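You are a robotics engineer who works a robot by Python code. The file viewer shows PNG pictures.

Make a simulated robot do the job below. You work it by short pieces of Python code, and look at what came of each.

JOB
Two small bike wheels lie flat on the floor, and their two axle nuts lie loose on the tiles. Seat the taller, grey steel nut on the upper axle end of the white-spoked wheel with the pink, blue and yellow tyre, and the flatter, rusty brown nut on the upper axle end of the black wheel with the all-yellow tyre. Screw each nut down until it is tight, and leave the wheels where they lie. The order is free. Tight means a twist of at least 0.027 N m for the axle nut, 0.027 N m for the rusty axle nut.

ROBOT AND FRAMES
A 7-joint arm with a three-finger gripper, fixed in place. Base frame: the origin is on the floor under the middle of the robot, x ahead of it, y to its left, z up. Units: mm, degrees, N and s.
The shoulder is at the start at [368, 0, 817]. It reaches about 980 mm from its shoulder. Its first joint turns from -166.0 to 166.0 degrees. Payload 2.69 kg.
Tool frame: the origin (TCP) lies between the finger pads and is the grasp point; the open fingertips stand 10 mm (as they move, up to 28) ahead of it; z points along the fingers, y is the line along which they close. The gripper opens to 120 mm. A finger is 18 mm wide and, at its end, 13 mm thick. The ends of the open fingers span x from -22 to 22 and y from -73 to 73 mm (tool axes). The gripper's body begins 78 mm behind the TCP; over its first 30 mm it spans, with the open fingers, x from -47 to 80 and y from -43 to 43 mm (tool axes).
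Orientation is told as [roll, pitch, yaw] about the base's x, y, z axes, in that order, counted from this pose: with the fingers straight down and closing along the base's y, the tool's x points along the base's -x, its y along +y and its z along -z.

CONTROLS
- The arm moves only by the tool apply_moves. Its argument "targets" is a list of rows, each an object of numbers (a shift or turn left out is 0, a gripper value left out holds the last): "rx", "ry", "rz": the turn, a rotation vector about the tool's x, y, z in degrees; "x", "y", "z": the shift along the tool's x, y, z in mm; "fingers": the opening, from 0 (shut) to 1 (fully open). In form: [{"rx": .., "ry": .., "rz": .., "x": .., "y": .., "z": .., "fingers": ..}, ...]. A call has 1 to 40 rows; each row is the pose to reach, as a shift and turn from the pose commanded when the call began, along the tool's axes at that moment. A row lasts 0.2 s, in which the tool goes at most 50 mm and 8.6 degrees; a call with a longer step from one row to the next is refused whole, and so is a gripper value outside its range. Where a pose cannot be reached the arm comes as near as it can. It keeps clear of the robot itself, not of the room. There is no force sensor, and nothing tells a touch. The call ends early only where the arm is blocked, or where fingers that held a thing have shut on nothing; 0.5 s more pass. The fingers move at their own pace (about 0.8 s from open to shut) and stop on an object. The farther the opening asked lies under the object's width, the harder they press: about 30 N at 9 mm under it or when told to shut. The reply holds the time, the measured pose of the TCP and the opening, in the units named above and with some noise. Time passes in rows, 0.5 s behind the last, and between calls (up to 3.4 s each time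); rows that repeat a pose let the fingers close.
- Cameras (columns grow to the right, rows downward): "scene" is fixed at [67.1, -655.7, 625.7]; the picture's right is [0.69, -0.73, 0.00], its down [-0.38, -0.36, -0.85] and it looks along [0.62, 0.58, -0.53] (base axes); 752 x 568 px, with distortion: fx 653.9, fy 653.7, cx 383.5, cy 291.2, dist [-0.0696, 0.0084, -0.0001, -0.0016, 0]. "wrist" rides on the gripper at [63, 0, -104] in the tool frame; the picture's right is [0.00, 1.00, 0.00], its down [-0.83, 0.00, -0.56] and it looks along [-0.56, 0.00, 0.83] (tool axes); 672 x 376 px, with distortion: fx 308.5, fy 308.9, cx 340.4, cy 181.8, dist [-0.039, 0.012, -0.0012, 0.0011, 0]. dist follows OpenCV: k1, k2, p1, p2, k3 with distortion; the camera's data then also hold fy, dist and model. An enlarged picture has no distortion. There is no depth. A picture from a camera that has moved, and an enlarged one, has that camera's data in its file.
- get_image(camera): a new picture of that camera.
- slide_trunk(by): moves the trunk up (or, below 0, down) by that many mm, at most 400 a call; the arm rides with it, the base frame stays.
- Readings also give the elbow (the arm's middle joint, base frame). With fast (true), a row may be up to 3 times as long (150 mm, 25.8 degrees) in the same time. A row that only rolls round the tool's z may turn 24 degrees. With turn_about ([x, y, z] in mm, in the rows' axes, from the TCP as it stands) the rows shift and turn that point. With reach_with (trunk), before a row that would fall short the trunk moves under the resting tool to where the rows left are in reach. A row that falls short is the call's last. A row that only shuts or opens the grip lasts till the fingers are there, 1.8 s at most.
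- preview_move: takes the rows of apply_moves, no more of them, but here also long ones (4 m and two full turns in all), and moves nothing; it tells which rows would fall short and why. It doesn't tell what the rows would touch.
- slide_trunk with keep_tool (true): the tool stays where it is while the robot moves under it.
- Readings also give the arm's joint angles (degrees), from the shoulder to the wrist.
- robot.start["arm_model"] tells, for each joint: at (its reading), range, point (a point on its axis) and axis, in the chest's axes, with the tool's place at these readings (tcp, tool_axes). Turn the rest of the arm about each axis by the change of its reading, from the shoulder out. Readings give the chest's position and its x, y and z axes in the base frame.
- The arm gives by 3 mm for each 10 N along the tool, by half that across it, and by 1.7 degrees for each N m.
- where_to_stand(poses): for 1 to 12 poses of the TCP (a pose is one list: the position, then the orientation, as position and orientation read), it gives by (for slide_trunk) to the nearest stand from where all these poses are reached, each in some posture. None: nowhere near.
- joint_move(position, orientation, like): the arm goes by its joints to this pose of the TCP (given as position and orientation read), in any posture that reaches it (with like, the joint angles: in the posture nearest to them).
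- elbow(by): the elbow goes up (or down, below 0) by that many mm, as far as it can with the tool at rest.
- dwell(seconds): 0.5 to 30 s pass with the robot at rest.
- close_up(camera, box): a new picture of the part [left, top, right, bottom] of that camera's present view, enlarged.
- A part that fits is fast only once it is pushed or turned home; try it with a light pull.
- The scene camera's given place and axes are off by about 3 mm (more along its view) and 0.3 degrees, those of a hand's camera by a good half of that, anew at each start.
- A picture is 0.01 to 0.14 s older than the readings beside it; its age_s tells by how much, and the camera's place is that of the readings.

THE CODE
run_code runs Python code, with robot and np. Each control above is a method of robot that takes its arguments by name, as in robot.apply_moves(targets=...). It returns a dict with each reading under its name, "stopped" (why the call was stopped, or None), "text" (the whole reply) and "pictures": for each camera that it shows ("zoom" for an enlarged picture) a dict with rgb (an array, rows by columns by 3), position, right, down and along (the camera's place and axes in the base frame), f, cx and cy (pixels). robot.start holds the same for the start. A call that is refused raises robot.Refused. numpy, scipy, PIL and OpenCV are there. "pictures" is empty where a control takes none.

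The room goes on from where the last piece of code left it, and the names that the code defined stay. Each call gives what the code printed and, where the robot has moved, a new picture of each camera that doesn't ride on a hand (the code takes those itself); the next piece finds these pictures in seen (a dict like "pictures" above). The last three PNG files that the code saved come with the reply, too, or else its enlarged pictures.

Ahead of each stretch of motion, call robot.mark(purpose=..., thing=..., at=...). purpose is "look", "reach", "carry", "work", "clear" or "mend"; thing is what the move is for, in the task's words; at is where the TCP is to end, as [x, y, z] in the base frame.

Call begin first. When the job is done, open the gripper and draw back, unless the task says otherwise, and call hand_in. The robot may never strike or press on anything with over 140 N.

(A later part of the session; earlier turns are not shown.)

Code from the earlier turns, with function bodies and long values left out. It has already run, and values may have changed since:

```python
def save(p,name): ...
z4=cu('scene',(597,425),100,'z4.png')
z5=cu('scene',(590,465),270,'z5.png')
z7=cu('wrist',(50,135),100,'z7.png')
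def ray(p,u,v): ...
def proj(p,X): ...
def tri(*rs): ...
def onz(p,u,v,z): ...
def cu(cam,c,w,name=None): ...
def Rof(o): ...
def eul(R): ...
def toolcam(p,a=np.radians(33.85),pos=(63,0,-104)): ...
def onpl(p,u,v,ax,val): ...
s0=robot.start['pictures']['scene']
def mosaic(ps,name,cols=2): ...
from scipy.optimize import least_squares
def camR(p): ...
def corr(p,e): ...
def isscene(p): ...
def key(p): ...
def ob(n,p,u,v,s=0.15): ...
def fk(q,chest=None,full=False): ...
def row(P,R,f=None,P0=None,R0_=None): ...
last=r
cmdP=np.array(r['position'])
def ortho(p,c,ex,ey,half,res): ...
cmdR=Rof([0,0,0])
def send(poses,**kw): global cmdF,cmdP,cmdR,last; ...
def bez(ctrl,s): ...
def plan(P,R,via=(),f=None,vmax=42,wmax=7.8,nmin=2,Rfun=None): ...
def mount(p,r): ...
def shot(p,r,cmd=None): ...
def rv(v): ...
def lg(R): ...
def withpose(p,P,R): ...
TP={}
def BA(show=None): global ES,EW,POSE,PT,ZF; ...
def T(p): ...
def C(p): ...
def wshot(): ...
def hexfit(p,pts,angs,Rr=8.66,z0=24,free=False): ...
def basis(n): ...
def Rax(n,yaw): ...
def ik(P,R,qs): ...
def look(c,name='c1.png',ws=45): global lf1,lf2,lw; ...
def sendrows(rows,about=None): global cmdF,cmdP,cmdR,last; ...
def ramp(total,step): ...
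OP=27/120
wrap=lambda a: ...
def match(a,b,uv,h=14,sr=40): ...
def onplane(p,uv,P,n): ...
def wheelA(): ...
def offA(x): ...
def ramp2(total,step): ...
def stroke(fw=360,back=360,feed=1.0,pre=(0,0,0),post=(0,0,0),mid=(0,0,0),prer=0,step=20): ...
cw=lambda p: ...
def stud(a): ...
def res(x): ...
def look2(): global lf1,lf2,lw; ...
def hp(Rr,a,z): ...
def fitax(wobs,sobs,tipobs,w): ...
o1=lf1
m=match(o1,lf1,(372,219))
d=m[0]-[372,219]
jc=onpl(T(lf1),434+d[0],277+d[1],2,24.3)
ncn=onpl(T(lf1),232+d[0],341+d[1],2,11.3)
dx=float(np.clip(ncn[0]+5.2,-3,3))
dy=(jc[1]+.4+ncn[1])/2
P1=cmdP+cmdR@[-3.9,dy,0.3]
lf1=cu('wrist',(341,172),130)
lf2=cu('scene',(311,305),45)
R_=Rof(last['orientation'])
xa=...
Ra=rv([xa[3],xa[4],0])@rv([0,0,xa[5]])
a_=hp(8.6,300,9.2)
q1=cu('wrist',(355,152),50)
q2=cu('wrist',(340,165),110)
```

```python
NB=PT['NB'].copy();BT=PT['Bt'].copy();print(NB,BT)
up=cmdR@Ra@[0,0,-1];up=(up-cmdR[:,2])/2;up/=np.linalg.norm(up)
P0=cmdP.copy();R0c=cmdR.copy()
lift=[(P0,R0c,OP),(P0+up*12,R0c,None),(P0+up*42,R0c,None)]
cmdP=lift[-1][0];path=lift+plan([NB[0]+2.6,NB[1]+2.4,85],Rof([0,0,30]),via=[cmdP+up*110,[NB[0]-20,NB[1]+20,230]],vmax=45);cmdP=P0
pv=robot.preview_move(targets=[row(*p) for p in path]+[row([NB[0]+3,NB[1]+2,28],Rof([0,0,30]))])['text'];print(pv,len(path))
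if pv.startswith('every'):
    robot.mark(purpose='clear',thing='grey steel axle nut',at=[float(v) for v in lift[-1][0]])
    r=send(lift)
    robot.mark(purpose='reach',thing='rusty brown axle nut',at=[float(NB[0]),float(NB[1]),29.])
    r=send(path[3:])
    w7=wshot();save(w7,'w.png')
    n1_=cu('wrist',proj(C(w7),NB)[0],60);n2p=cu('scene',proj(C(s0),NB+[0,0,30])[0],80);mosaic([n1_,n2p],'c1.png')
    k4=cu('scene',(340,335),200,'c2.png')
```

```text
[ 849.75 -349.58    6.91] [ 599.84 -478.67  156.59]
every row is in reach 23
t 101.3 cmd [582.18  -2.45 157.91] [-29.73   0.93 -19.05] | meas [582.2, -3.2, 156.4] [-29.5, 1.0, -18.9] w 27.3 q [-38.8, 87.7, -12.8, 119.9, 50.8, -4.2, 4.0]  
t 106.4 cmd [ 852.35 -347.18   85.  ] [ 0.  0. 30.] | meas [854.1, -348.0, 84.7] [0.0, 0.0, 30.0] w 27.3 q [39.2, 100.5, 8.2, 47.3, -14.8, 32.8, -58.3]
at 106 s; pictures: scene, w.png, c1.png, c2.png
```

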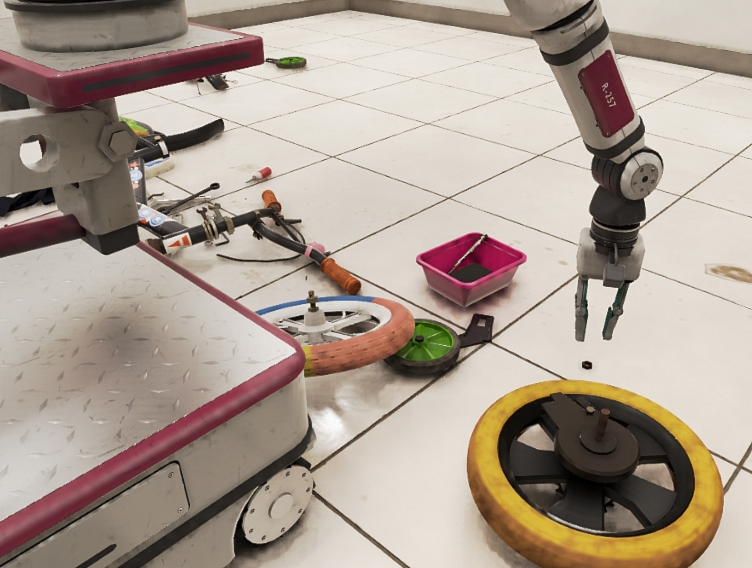

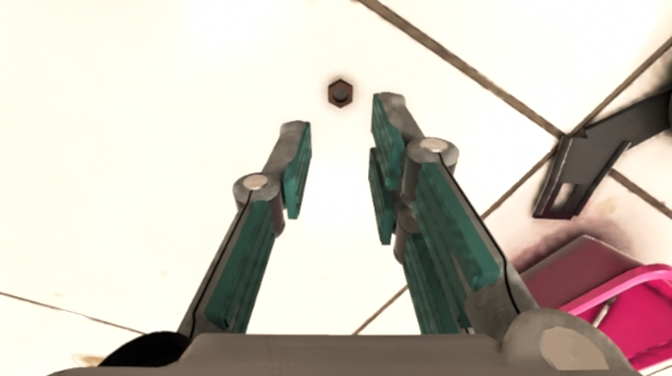

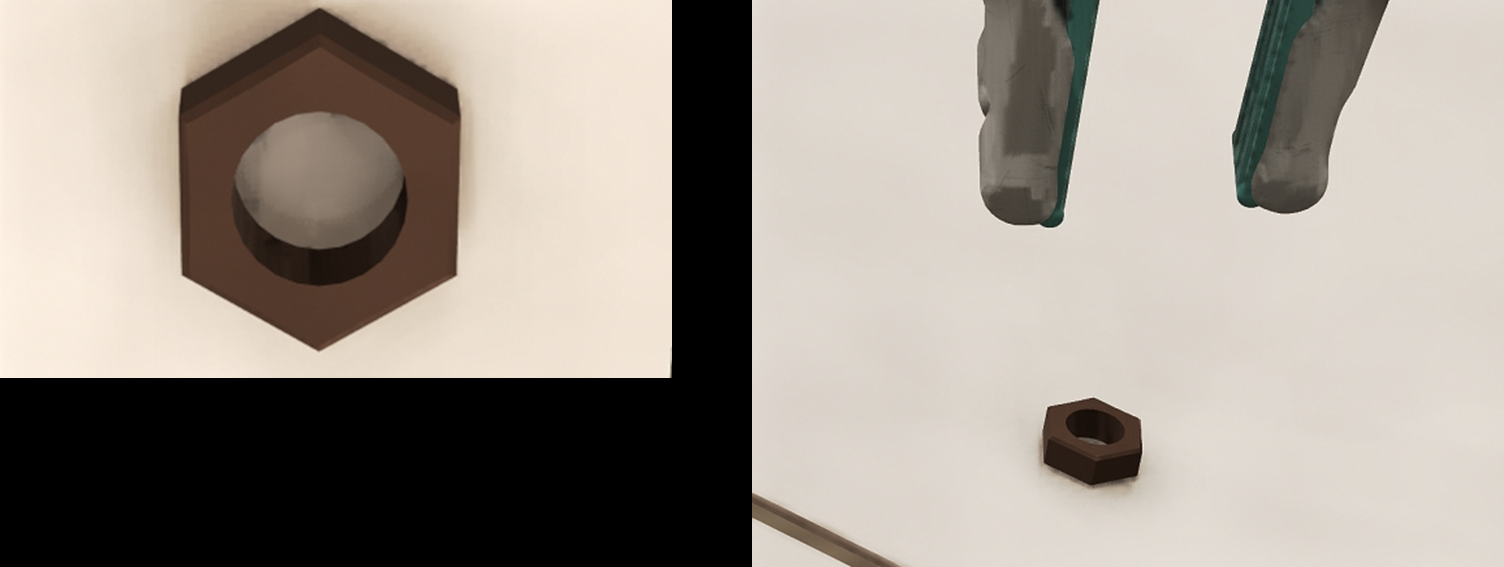

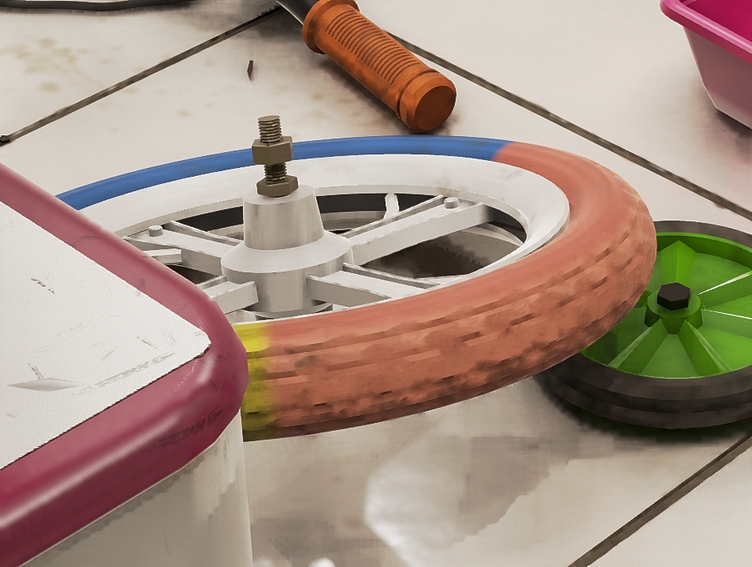

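```python
ob('NB',n1_,320,198.5);ob('NB',n2p,1094.5-752,427)
TP['k0']=(key(w7),np.array([21.72,13.7,26.2]),np.array([.2,.3,.5]));ob('k0',n2p,1061-752,224,.25)
BA(['NB','k0','Bt','Bb','tB'])
print(hexfit(T(n1_),[(320,33),(461,117),(457,275),(319,351),(182,275),(179,117)],[0,60,120,180,240,300],Rr=8.6,z0=78))
P_,R_=POSE[key(w7)];nt=R_.T@(PT['NB']-P_)
print(onpl(T(n1_),232,198,2,nt[2]),onpl(T(n1_),408,198,2,nt[2]))
BT=PT['Bt'].copy()
mosaic([ortho(C(z4),BT,[1,0,0],[0,1,0],7,30),ortho(C(z7),BT,[1,0,0],[0,1,0],7,30)],'o1.png')
print(robot.preview_move(targets=[row(cmdP+[0,0,-59],cmdR)])['text'])
```

```text
cost 44.18817828729904 134
ES [ 2.64  0.41 -4.22 -0.28 -0.03  0.  ] [1.21 0.83 1.23 0.05 0.07 0.06]
EW [-0.12 -0.81  0.33 -0.05  0.01 -0.03] [0.23 0.27 0.5  0.09 0.08 0.08]
floor 0.6062862709635116 0.6058566352792736
pose [ 853.74 -347.68   84.87] [-0.01  0.01 30.07]
Bb [ 600.5  -479.37  115.89] [0.63 0.64 0.57] tool [285.14  12.92 -30.97]
Bt [ 600.27 -479.24  156.53] [0.58 0.6  0.48] tool [285.29  13.14 -71.62]
NB [ 850.32 -349.78    6.77] [0.51 0.45 0.54] tool [ 4.   -0.09 78.1 ]
k0 [ 828.02 -346.57   58.79] [0.49 0.48 0.53] tool [21.7  13.85 26.08]
tB [ 843.22 -354.17    0.73] [0.61 0.47 0.59] tool [12.34 -0.33 84.14]
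(array([ 4.01, -0.1 , 78.33,  0.06]), np.float64(0.8623164824543892))
[ 4.01 -4.79 78.1 ] [ 4.02  4.62 78.1 ]
every row is in reach
at 106 s; pictures: scene, o1.png
```

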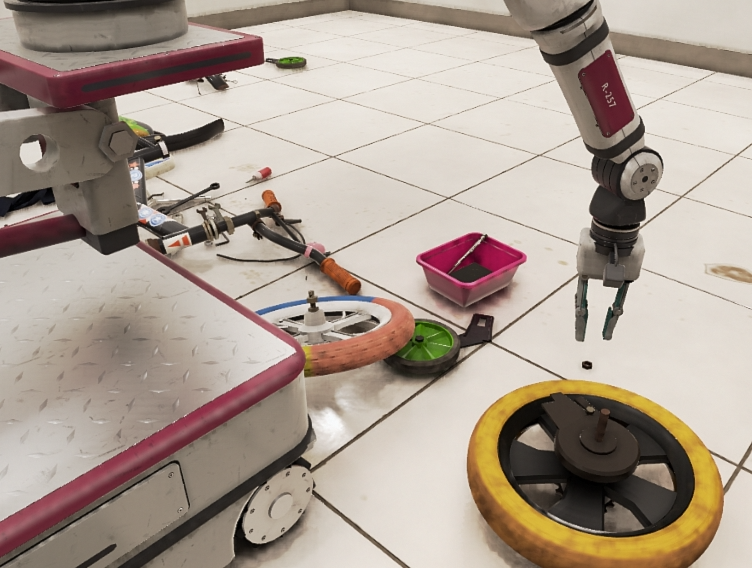

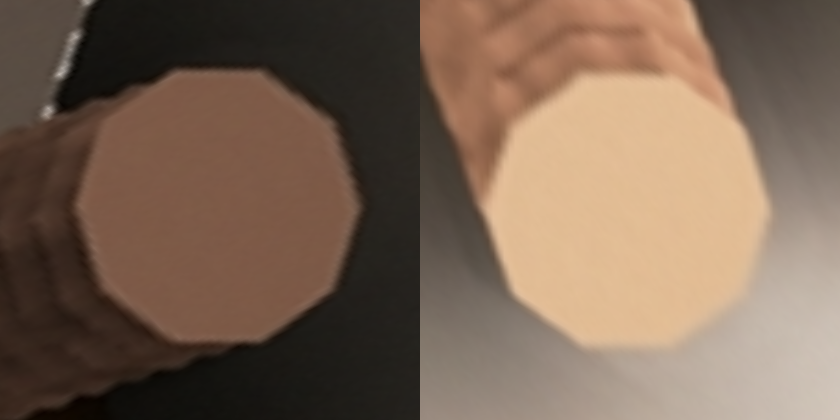

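```python
r=send(plan(cmdP+cmdR@[7.0,0,55.5],cmdR,vmax=22))
w8=wshot();n1_=cu('wrist',(341,145),90);n2p=cu('scene',proj(C(s0),NB)[0],50);mosaic([n1_,n2p],'c1.png')
```

```text
t 107.5 cmd [ 846.29 -350.68   29.5 ] [ 0.  0. 30.] | meas [845.8, -353.0, 28.8] [0.1, 0.0, 30.0] w 27.3 q [39.0, 113.9, 10.1, 26.8, -14.3, 39.8, -62.1]
at 108 s; pictures: scene, c1.png
```

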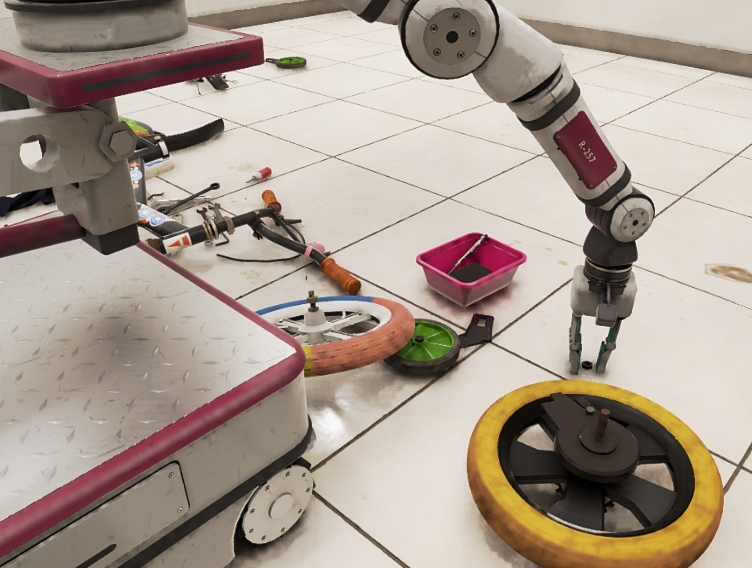

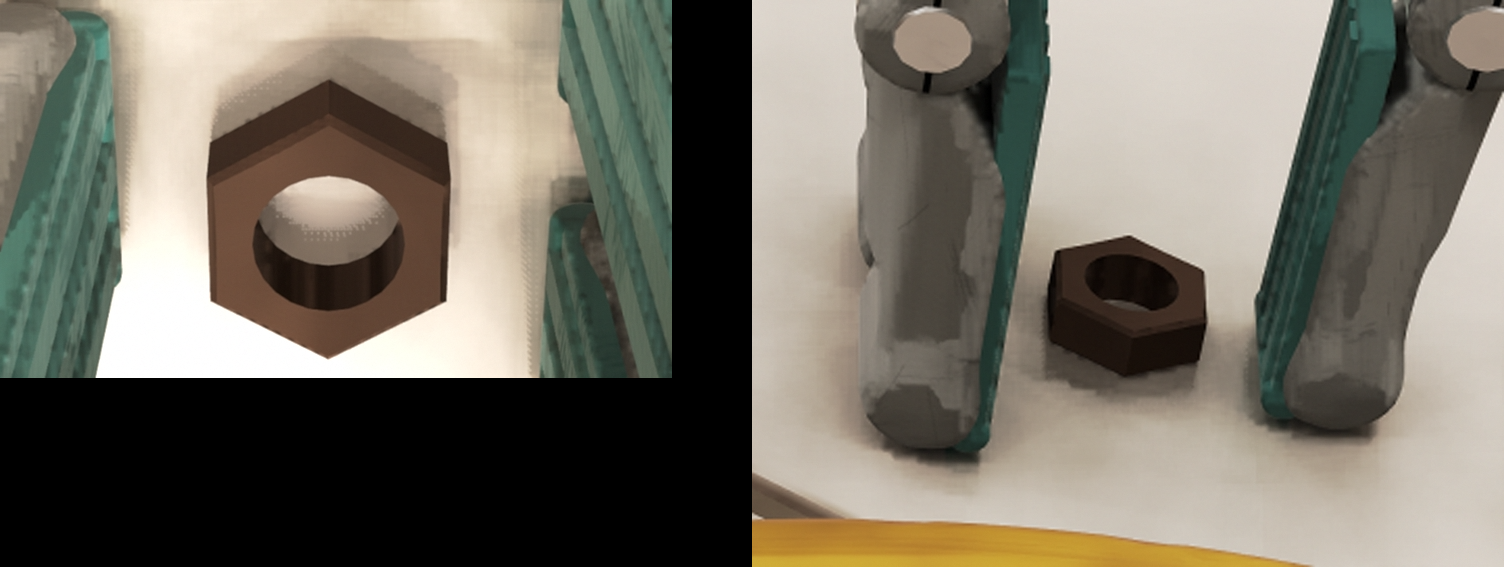

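```python
hb,_=hexfit(T(n1_),[(329,113),(451,181),(447,301),(328,359),(211,301),(207,181)],[0,60,120,180,240,300],Rr=8.6);print(hb,_)
if 21<hb[2]<24:
    r=send([(cmdP,cmdR,0.0)])
    w8=wshot();n1_=cu('wrist',(341,145),90);n2p=cu('scene',proj(C(s0),NB)[0],50);mosaic([n1_,n2p],'c1.png')
for ys in ([18,-100,-220,-342],[18,108,198],[18,108,138,20,-100,-222],[18,78,-40,-160,-282]):
    print(ys,robot.preview_move(targets=[row(cmdP+[-20,0,120],cmdR),row(BT+[0,0,60],Rof([0,0,ys[0]]))]+[row(BT+[0,0,5],Rof([0,0,y])) for y in ys])['text'])
print(ik(BT+[0,0,5],Rof([0,0,-64]),np.array([64,90,0,70,0,10,0.])))
```

```text
[-4.76 -0.27 23.24  0.06] 1.963452907154533
t 108.3 cmd [ 846.29 -350.68   29.5 ] [ 0.  0. 30.] | meas [846.0, -353.0, 28.5] [0.1, 0.1, 30.0] w 15.0 q [39.0, 114.2, 10.1, 26.3, -14.2, 40.1, -62.2]  
[18, -100, -220, -342] every row is in reach
[18, 108, 198] would fall short: row 5 (row 5: joint 7 at its end (1 is at the shoulder); short by 0.0 mm and 38.0 degrees; another posture of the arm reaches the last pose; with reach_with the robot looks for a place from which the rows are in reach)
[18, 108, 138, 20, -100, -222] every row is in reach
[18, 78, -40, -160, -282] would fall short: row 6, 7 (row 6: joint 7 at its end (1 is at the shoulder); short by 1.0 mm and 40.0 degrees; another posture of the arm reaches the last pose; with reach_with the robot looks for a place from which the rows are in reach)
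[63.89 82.26 -0.01 80.45  0.03 17.26  0.07]
at 108 s; pictures: scene, c1.png
```

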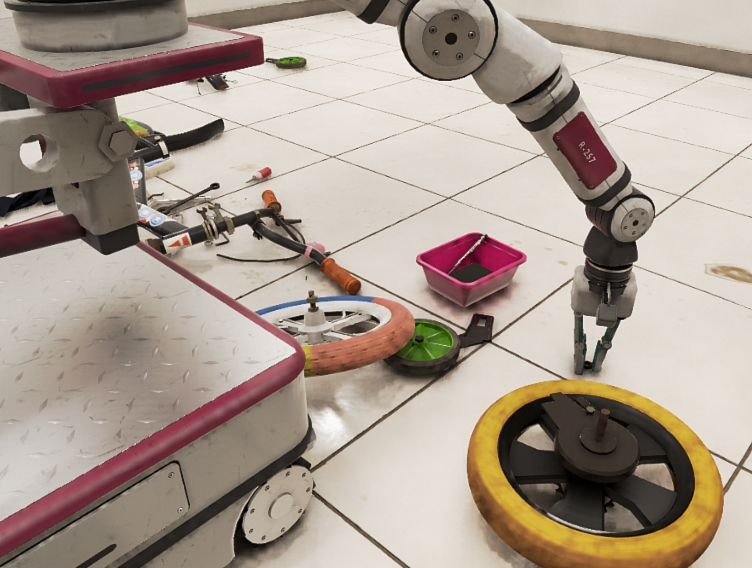

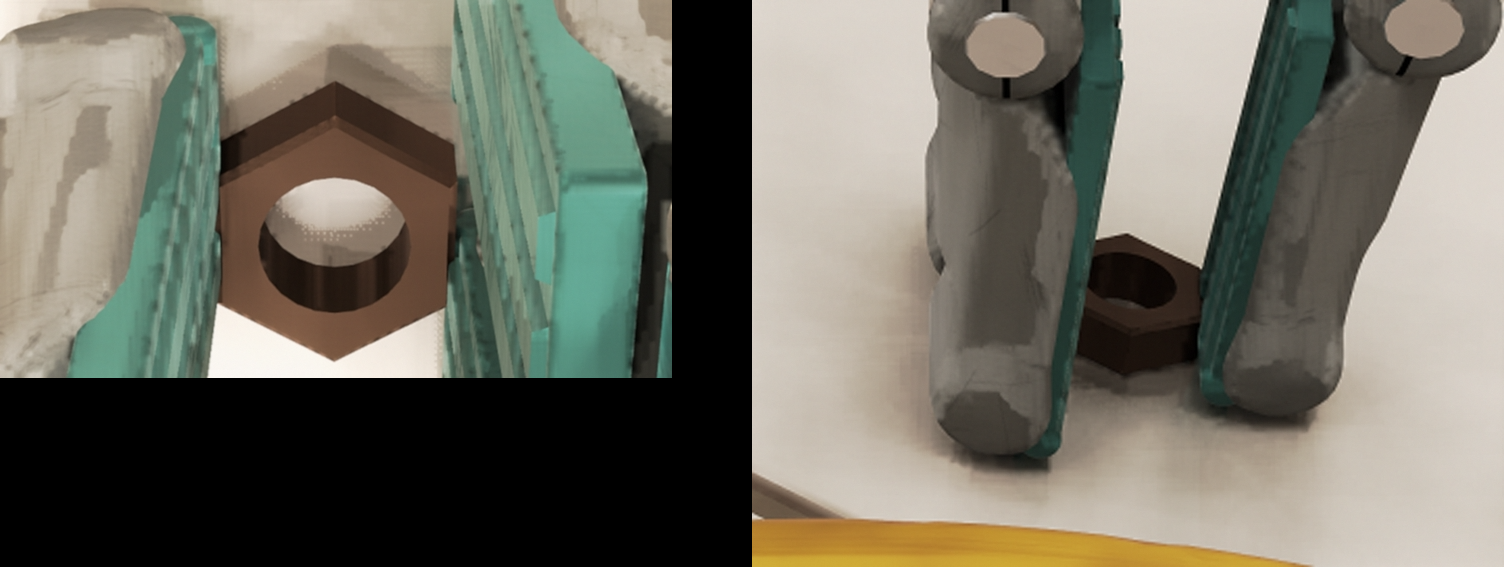

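```python
nbB=np.array([-4.6,0.1,28.6])
Rh=Rof([0,0,138]);Ph=BT+[0,0,30]-Rh@nbB
yB0=cu('scene',(594,462),280);yB1=cu('scene',(597,425),100)
path=plan(Ph,Rh,via=[cmdP+[0,0,190],Ph+[40,20,60]],Rfun=lambda s:Rof([0,0,30+108*s]),wmax=8.4)
pv=robot.preview_move(targets=[row(*p) for p in path])['text'];print(pv,len(path))
if pv.startswith('every'):
    robot.mark(purpose='carry',thing='rusty brown axle nut',at=[float(v) for v in BT-Rh@nbB])
    r=send(path);print(r['text'])
    w9=wshot();save(w9,'w.png')
    u1=cu('wrist',(341,138),130);u2=cu('scene',proj(C(s0),BT+[0,0,18])[0],75);mosaic([u1,u2],'c1.png');u3=cu('wrist',(340,90),330,'c2.png')
```

```text
every row is in reach 18
t 112.3 cmd [ 603.75 -482.24  215.13] [  0.   0. 138.] | meas [604.7, -483.0, 216.7] [-0.1, -0.1, 138.1] w 15.0 q [80.1, 77.9, 23.3, 86.3, -55.2, 28.0, -161.3]  
time_s: 112.3
position: [604.7, -483.0, 216.7]
orientation: [-0.1, -0.1, 138.1]
width: 15.0
joint angles: [80.1, 77.9, 23.3, 86.3, -55.2, 28.0, -161.3]
elbow: [448.6, -383.3, 750.3]
joints allow a turn about the tool's z of: [360.0, -20.0]
trunk travel left (down, up): [0.0, 586.0]
chest position: [367.5, -0.6, 702.2]
chest axes: [[1.0, -0.0001, -0.0012], [0.0001, 1.0, 0.001], [0.0012, -0.001, 1.0]]
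at 112 s; pictures: scene, w.png, c1.png, c2.png
```

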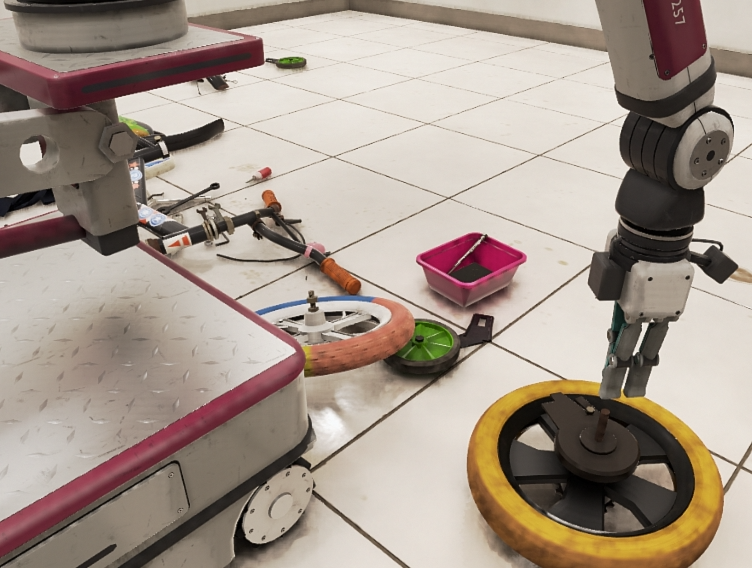

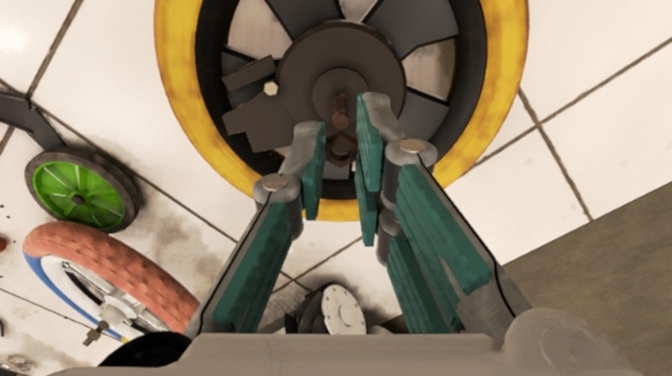

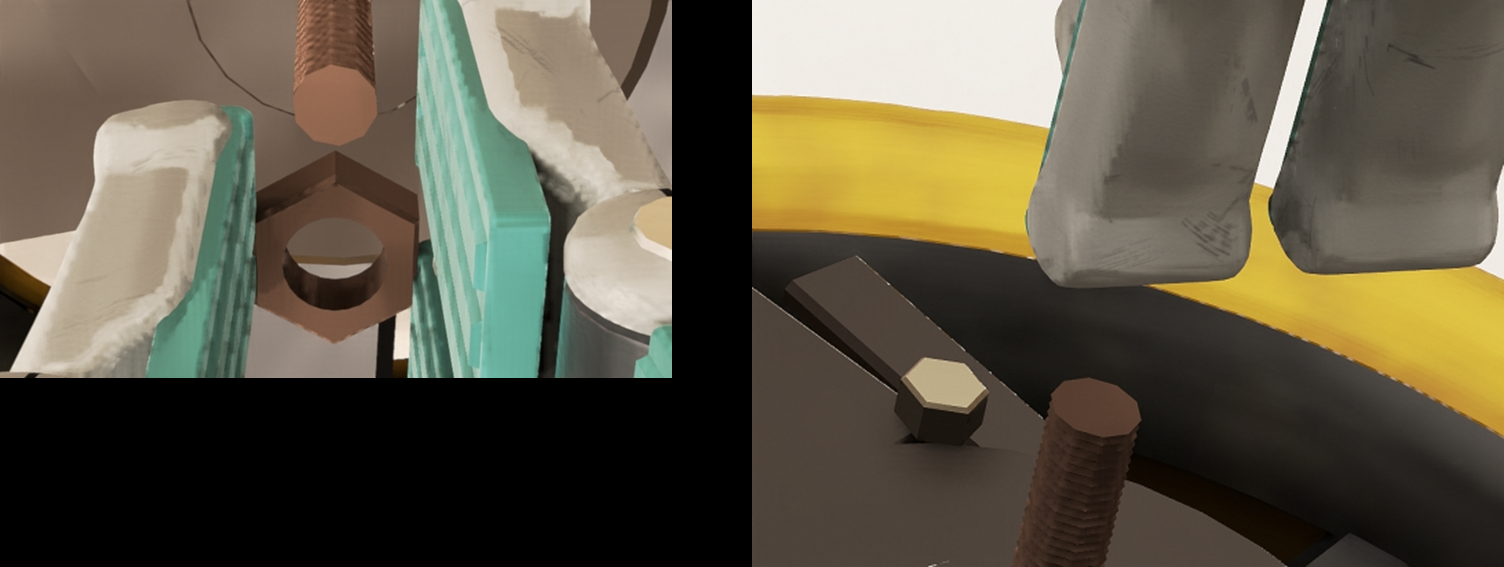

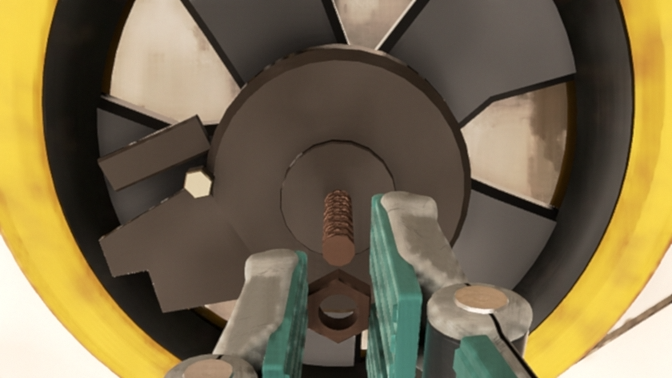

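```python
u4=cu('wrist',(341,121),45);u5=cu('wrist',(271,88),45);u6=cu('wrist',(341,150),75);u7=cu('wrist',(341,100),60);mosaic([u4,u5,u6,u7],'c1.png')
```

```text
at 112 s; pictures: c1.png
```

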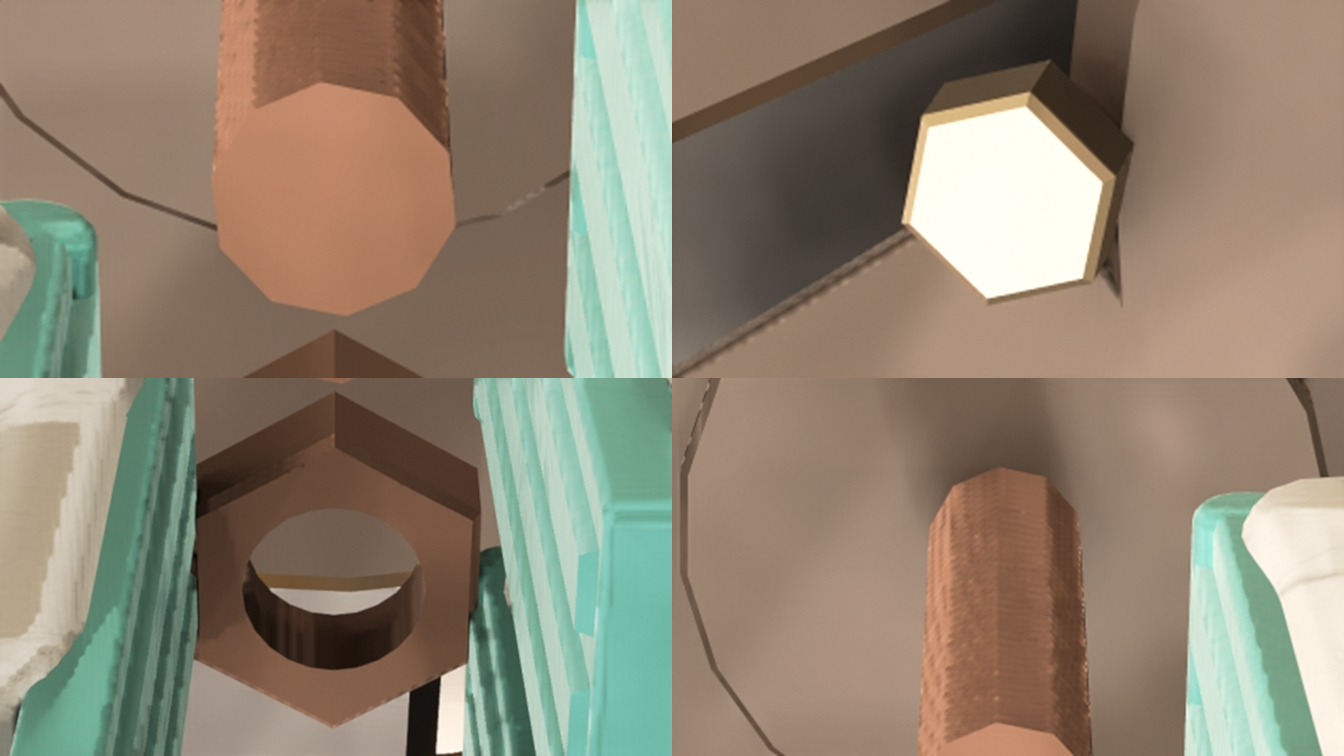

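```python
ob('Bt',u4,334,199.5);ob('Bt',u2,1095-752,406.5)
ob('bh',z4,321,163);ob('bh',z7,563,303);ob('bh',u2,942-752,383);ob('bh',u5,1007-672,202)
BA(['Bt','Bb','bh'])
print(hexfit(T(u4),[(324,82),(398,96),(447,150),(456,224),(418,287),(346,316),(271,300),(221,247),(212,175),(253,110)],np.arange(10)*36,Rr=4.75,z0=60))
print(hexfit(T(u6),[(335,433-378),(481,515-378),(334,727-378)],[0,60,180],Rr=8.6),onpl(T(u6),334.5,589.5-378,2,22.5),onpl(T(u6),335,391-378,2,28.0))
```

```text
cost 49.34272407829488 149
ES [ 2.79  0.48 -4.09 -0.28 -0.04 -0.  ] [1.03 0.82 0.96 0.05 0.06 0.06]
EW [-0.13 -0.8   0.35 -0.05  0.02 -0.03] [0.23 0.25 0.45 0.08 0.08 0.08]
floor 0.5427723620228281 0.587077631967826
pose [ 604.61 -482.86  217.1 ] [ -0.11  -0.1  138.08]
Bb [ 600.61 -479.34  115.82] [0.49 0.49 0.56] tool [ -5.15   0.25 101.29]
Bt [ 600.4  -479.15  156.53] [0.4  0.42 0.45] tool [-5.5   0.17 60.58]
bh [ 636.39 -449.08  117.44] [0.38 0.4  0.46] tool [  1.26 -46.17  99.76]
(array([-5.59,  0.18, 60.8 , -5.73]), np.float64(2.7684735630776913))
(array([-4.97,  0.12, 23.55,  0.41]), np.float64(2.32527040492522)) [-4.61  0.12 22.5 ] [ 3.99  0.14 28.  ]
at 112 s; pictures: none, as the robot has not moved
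```

```python
BT=PT['Bt'].copy()
r=send(plan(cmdP+cmdR@[-0.9,0.05,30],cmdR,vmax=12))
w10=wshot();v1=cu('wrist',(341,143),100);v2=cu('scene',proj(C(s0),PT['Bt']+[0,0,18])[0],75);v3=cu('wrist',proj(C(w10),PT['bh'])[0],45);v4=cu('wrist',(341,118),70);mosaic([v1,v3,v4,v2],'c1.png')
```

```text
t 113.5 cmd [ 603.05 -481.68  185.13] [  0.   0. 138.] | meas [603.3, -483.5, 186.0] [0.0, -0.1, 138.0] w 15.0 q [79.4, 81.8, 22.3, 82.9, -55.8, 27.0, -161.5]
at 113 s; pictures: scene, c1.png
```

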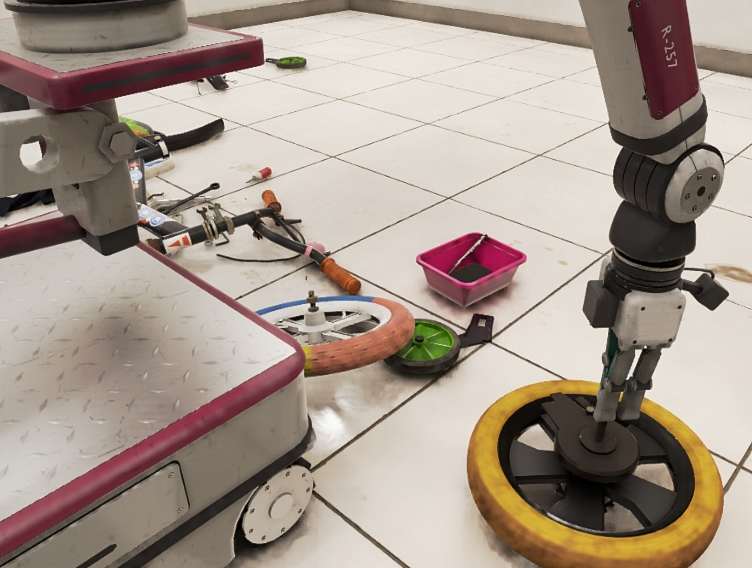

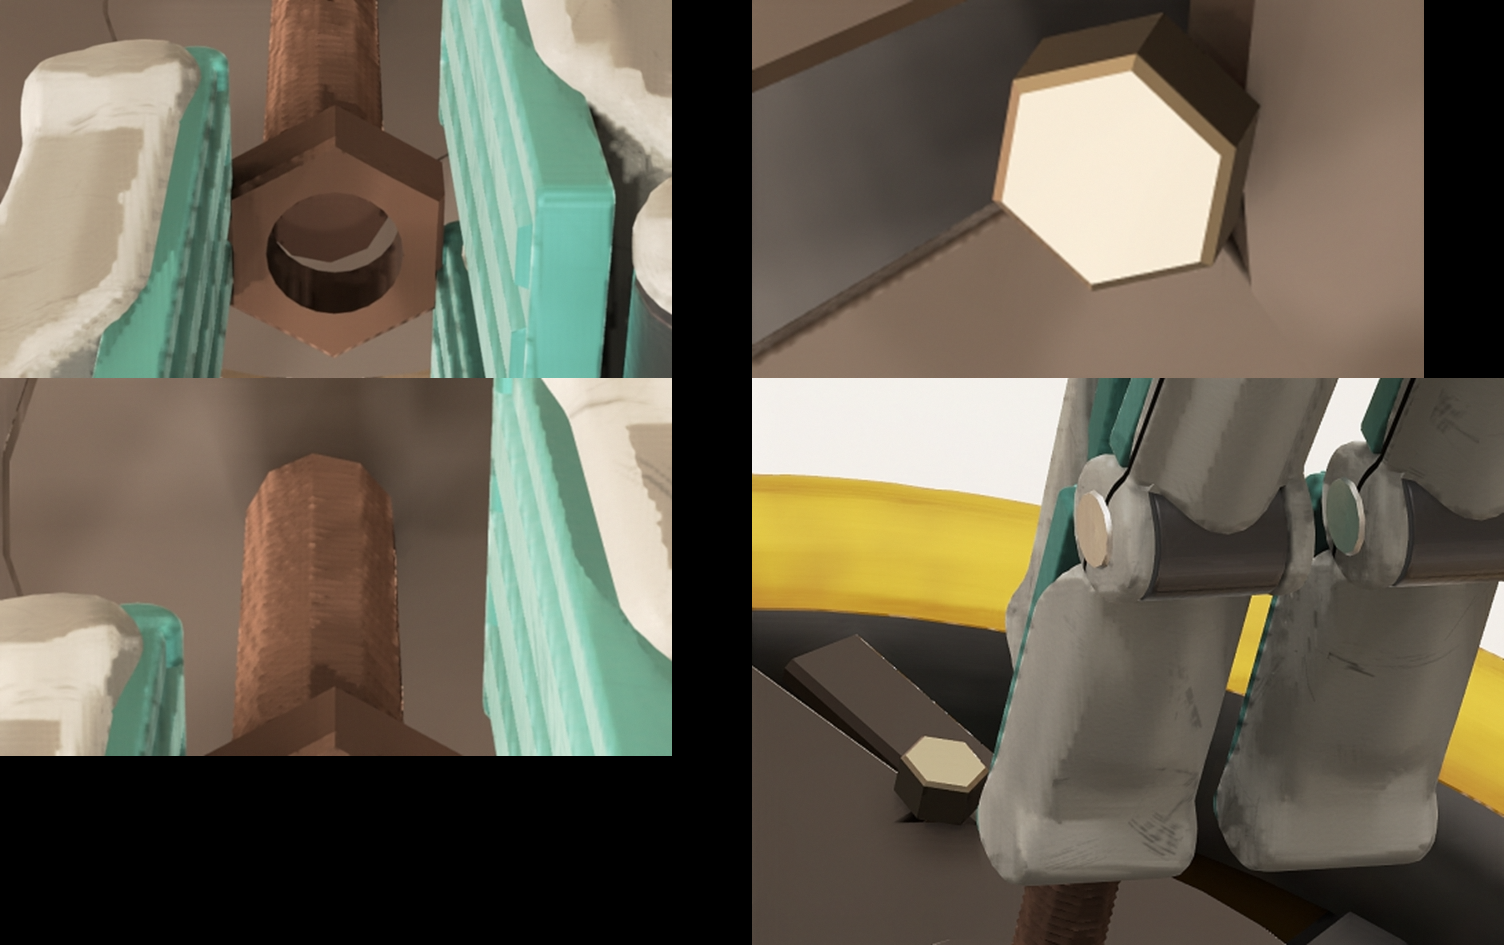

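```python
P9,R9=POSE[key(w9)]
m=match(u2,v2,(1208-752,232),h=30,sr=260);print(m)
o,d=ray(C(u2),1208-752,232);o=R9.T@(o-P9);d=R9.T@d;Ft=o+d*(19.5-o[1])/d[1];print(Ft)
feat=[(onpl(T(u4),346,316,2,60.6),v1,(329,260)),(onpl(T(u4),418,287,2,60.6),v1,(366,246)),(onpl(T(u4),271,300,2,60.6),v1,(293,252)),(onpl(T(u7),329,89,2,101.3),v4,(313,75)),(onpl(T(u5),335,202,2,99.76),v3,(360.8,177))]
def res(x):
    R=rv(x[3:]);r=[(proj(T(p),R.T@(X-x[:3]))[0]-uv)/p['f']*308/.15 for X,p,uv in feat]
    r+=[(proj(C(v2),P9+R9@(x[:3]+R@Ft))[0]-m[0])/1.2,x[3:]/.1];return np.concatenate(r)
s=least_squares(res,[0,0,30,0,0,0.]);print(s.x,np.abs(s.fun).max())
bt=rv(s.x[3:]).T@(np.array([-5.5,.17,60.58])-s.x[:3]);print('tip in tool',bt,'base',rv(s.x[3:]).T@(np.array([-5.15,.25,101.29])-s.x[:3]))
```

```text
(array([402.  , 453.97], dtype=float32), 0.9228138327598572)
[-9.   19.5  18.56]
[-0.35  0.86 29.45 -0.08  0.    0.02] 2.7596535060098075
tip in tool [-5.15 -0.73 31.13] base [-4.8  -0.71 71.84]
at 113 s; pictures: none, as the robot has not moved
```

```python
r=send([(cmdP+cmdR@[-0.55,-0.85,2.0],cmdR,None)])
ref=dict(v1=v1,v2=v2,v3=v3,v4=v4)
def lookB():
    global v1,v2,v3,v4,wB
    wB=wshot();v1=cu('wrist',(341,143),100);v2=cu('scene',proj(C(s0),PT['Bt']+[0,0,18])[0],75);v3=cu('wrist',proj(C(wB),PT['bh'])[0],45);v4=cu('wrist',(341,118),70);mosaic([v1,v3,v4,v2],'c1.png')
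lookB()
m=match(ref['v2'],v2,(402,454),h=30,sr=60);m1=match(ref['v4'],v4,(313,75),h=50,sr=40) ;m2=match(ref['v3'],v3,(360.8,177),h=130,sr=45);print(m,m1,m2)
feat=[(feat[3][0],v4,m1[0]),(feat[4][0],v3,m2[0])]
s=least_squares(res,[0,0,30,0,0,0.]);print(s.x,np.abs(s.fun).max())
bt=rv(s.x[3:]).T@(np.array([-5.5,.17,60.58])-s.x[:3]);print('tip in tool',bt)
```

```text
t 114.0 cmd [ 603.21 -480.68  183.13] [  0.   0. 138.] | meas [602.8, -481.9, 183.4] [-0.1, -0.1, 138.0] w 15.0 q [79.2, 82.0, 22.1, 82.9, -55.9, 26.7, -161.2]  
(array([381.9 , 467.76], dtype=float32), 0.9638015031814575) (array([330.98,  79.5 ], dtype=float32), 0.9478054642677307) (array([367.57, 196.5 ], dtype=float32), 0.9896935224533081)
[-1.3  -0.23 32.5  -0.05  0.07  0.06] 1.1457418990404864
tip in tool [-4.24  0.38 28.08]
at 114 s; pictures: scene, c1.png
```

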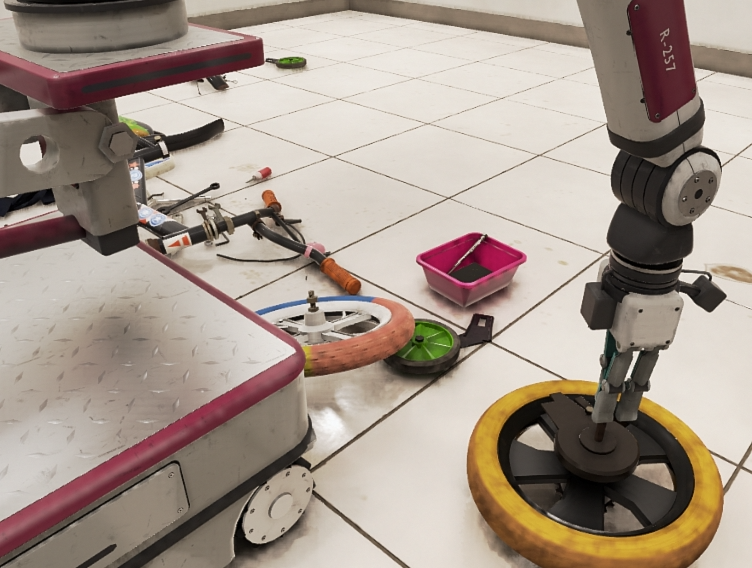

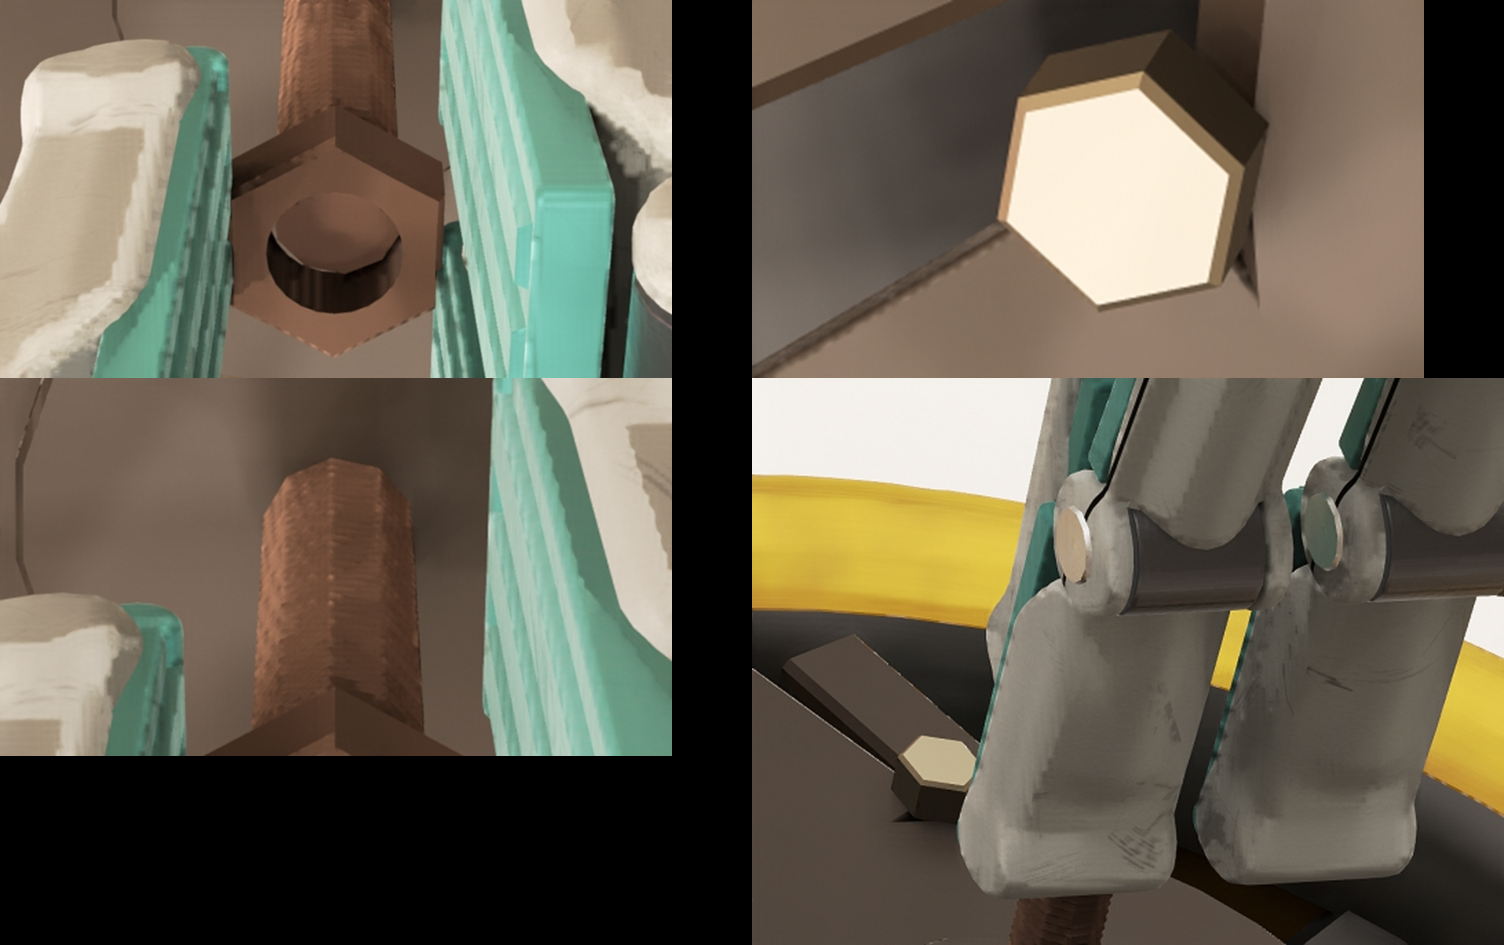

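```python
BF=[((365,126),117,0),((233,110),113,0),((257,85),113,0),((286,80),113,0),((324,97),110,0),((280,178),113,0),((161,205),75,1),((150,305),75,1),((261,405),75,1),((405,340),75,1),((585,275),70,1),((607,352),75,1),((540,445),75,1),((492,385),75,1),((315,305),75,1)]
cz5=C(z5);BX=np.array([onz(cz5,*uv,z) for uv,z,_ in BF]);B0=np.array([BT[0]+.3,BT[1]-.3,0]);isw=np.array([b[2] for b in BF])
def wheelB(name=None):
    global yb
    yb=cu('scene',(590,465),270,name);ms=[match(z5,yb,uv,h=12,sr=30) for uv,_,_ in BF]
    d=np.array([m[0] for m in ms]);wt=np.array([1. if m[1]>.88 else .02 for m in ms])
    def res(x):
        L=BX-B0;L=np.where(isw[:,None]==1,L@rv([0,0,x[5]]).T,L@rv([0,0,x[4]]).T)
        return np.r_[((proj(cz5,L@rv([x[2],x[3],0]).T+B0+[x[0],x[1],0])-d)*wt[:,None]).ravel(),x[:2]*.3]
    s=least_squares(res,np.zeros(6),loss='soft_l1',f_scale=.5);x=s.x
    print('B low shift',x[:2],'tilt',x[2:4],'tip shift',(rv([x[2],x[3],0])@[0,0,156])[:2]+x[:2],'plate spin',round(x[4],2),'wheel spin',round(x[5],2),'n',int(wt.sum()),'res',round(np.abs(s.fun).max(),1))
    return x
wheelB()
robot.mark(purpose='carry',thing='rusty brown axle nut',at=[float(v) for v in cmdP-[0,0,28]])
r=sendrows([dict(x=.3,y=.25,z=2.5),dict(x=.4,y=.3,z=7)])
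lookB();xb=wheelB()
```

```text
B low shift [ 0.06 -0.04] tilt [-0.15 -0.03] tip shift [-0.03  0.38] plate spin 0.06 wheel spin 0.01 n 14 res 0.9
t 114.9 cmd [ 603.31 -481.17  176.13] err tool [1.08 1.36 0.53] rot [ 0.1 -0.1  0. ] w 15.0 q [79.2, 83.1, 22.0, 81.8, -55.9, 26.7, -161.5] [360.0, -20.0] 
B low shift [ 0.02 -0.01] tilt [ 0.01 -0.15] tip shift [-0.38 -0.02] plate spin -0.07 wheel spin -0.01 n 14 res 1.1
at 115 s; pictures: scene, c1.png
```

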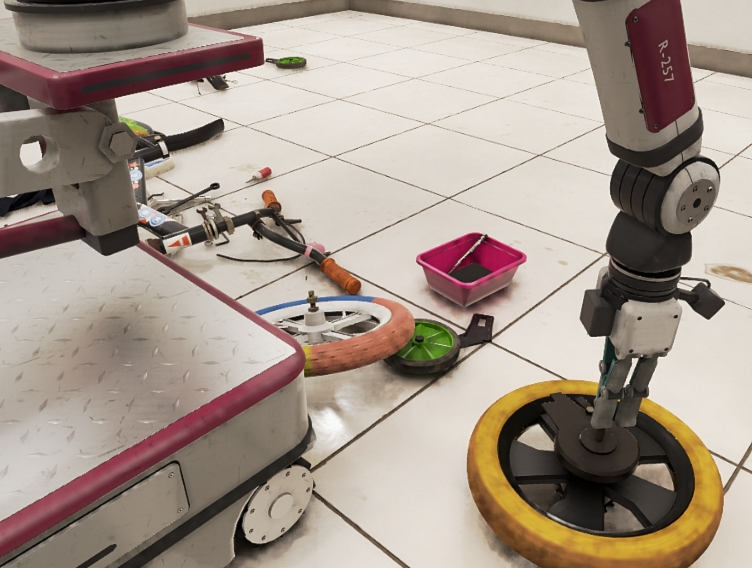

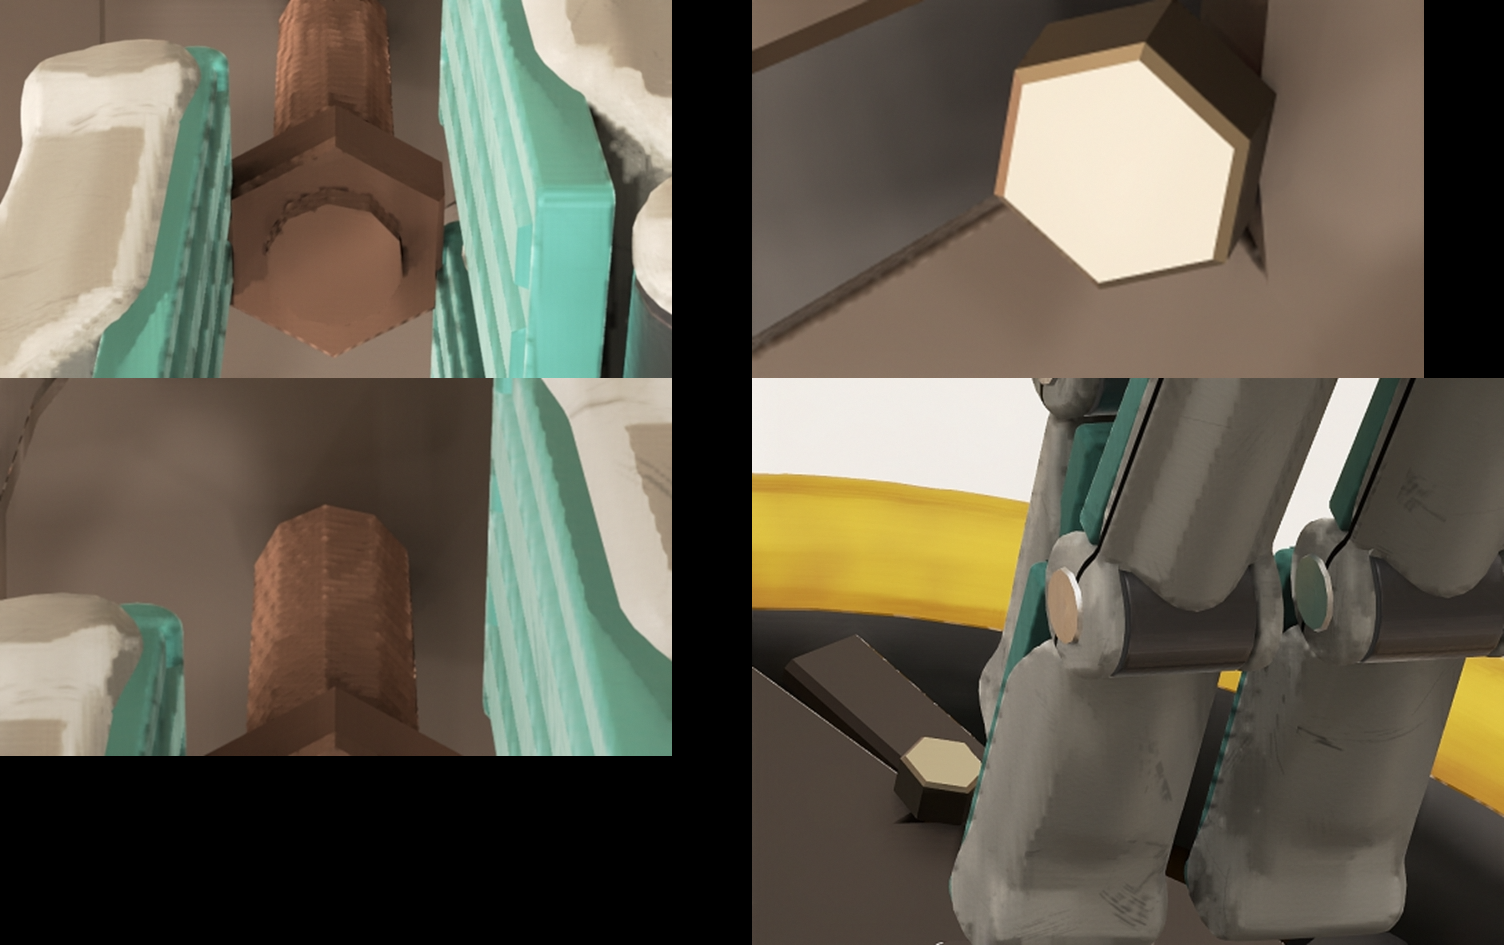

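```python
def nutdepth():
    # stud's foot (front vertex) in the wrist picture -> plate depth in the tool frame
    pass
for i in range(3):
    o1=v1
    r=sendrows([dict(z=3.5),dict(z=7.3)])
    lookB();xb=wheelB()
    m=match(o1,v1,(335,128),h=18,sr=40);ez=(cmdR.T@(np.array(r['position'])-cmdP))[2];print(m,ez)
    if ez<-2.0 or abs(m[0][1]-128)>2.5 or np.abs(xb[2:4]).max()>.7: break
v5=cu('wrist',(341,155),150);v6=cu('scene',(598,428),70);mosaic([v5,v6],'c1.png')
```

```text
t 115.6 cmd [ 603.31 -481.17  168.83] err tool [0.42 1.68 0.43] rot [ 0.1 -0.1  0. ] w 15.0 q [79.1, 84.1, 22.1, 80.7, -55.9, 26.7, -161.8] [360.0, -20.0] 
B low shift [-0. -0.] tilt [-0.01 -0.01] tip shift [-0.03  0.01] plate spin 0.01 wheel spin 0.0 n 15 res 0.2
(array([335.13, 128.27], dtype=float32), 0.8111772537231445) 0.43386077017382263
t 116.5 cmd [ 603.31 -481.17  161.53] err tool [ 1.16  1.15 -0.77] rot [ 0.1 -0.1  0. ] w 15.0 q [78.8, 84.9, 21.8, 80.0, -56.1, 26.4, -161.7] [360.0, -20.0] 
B low shift [-0.02 -0.  ] tilt [-0.01  0.  ] tip shift [-0.02  0.02] plate spin 0.01 wheel spin 0.01 n 14 res 0.1
(array([373.05,  88.53], dtype=float32), 0.7018489241600037) -0.7661392298261944
at 116 s; pictures: scene, c1.png
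```

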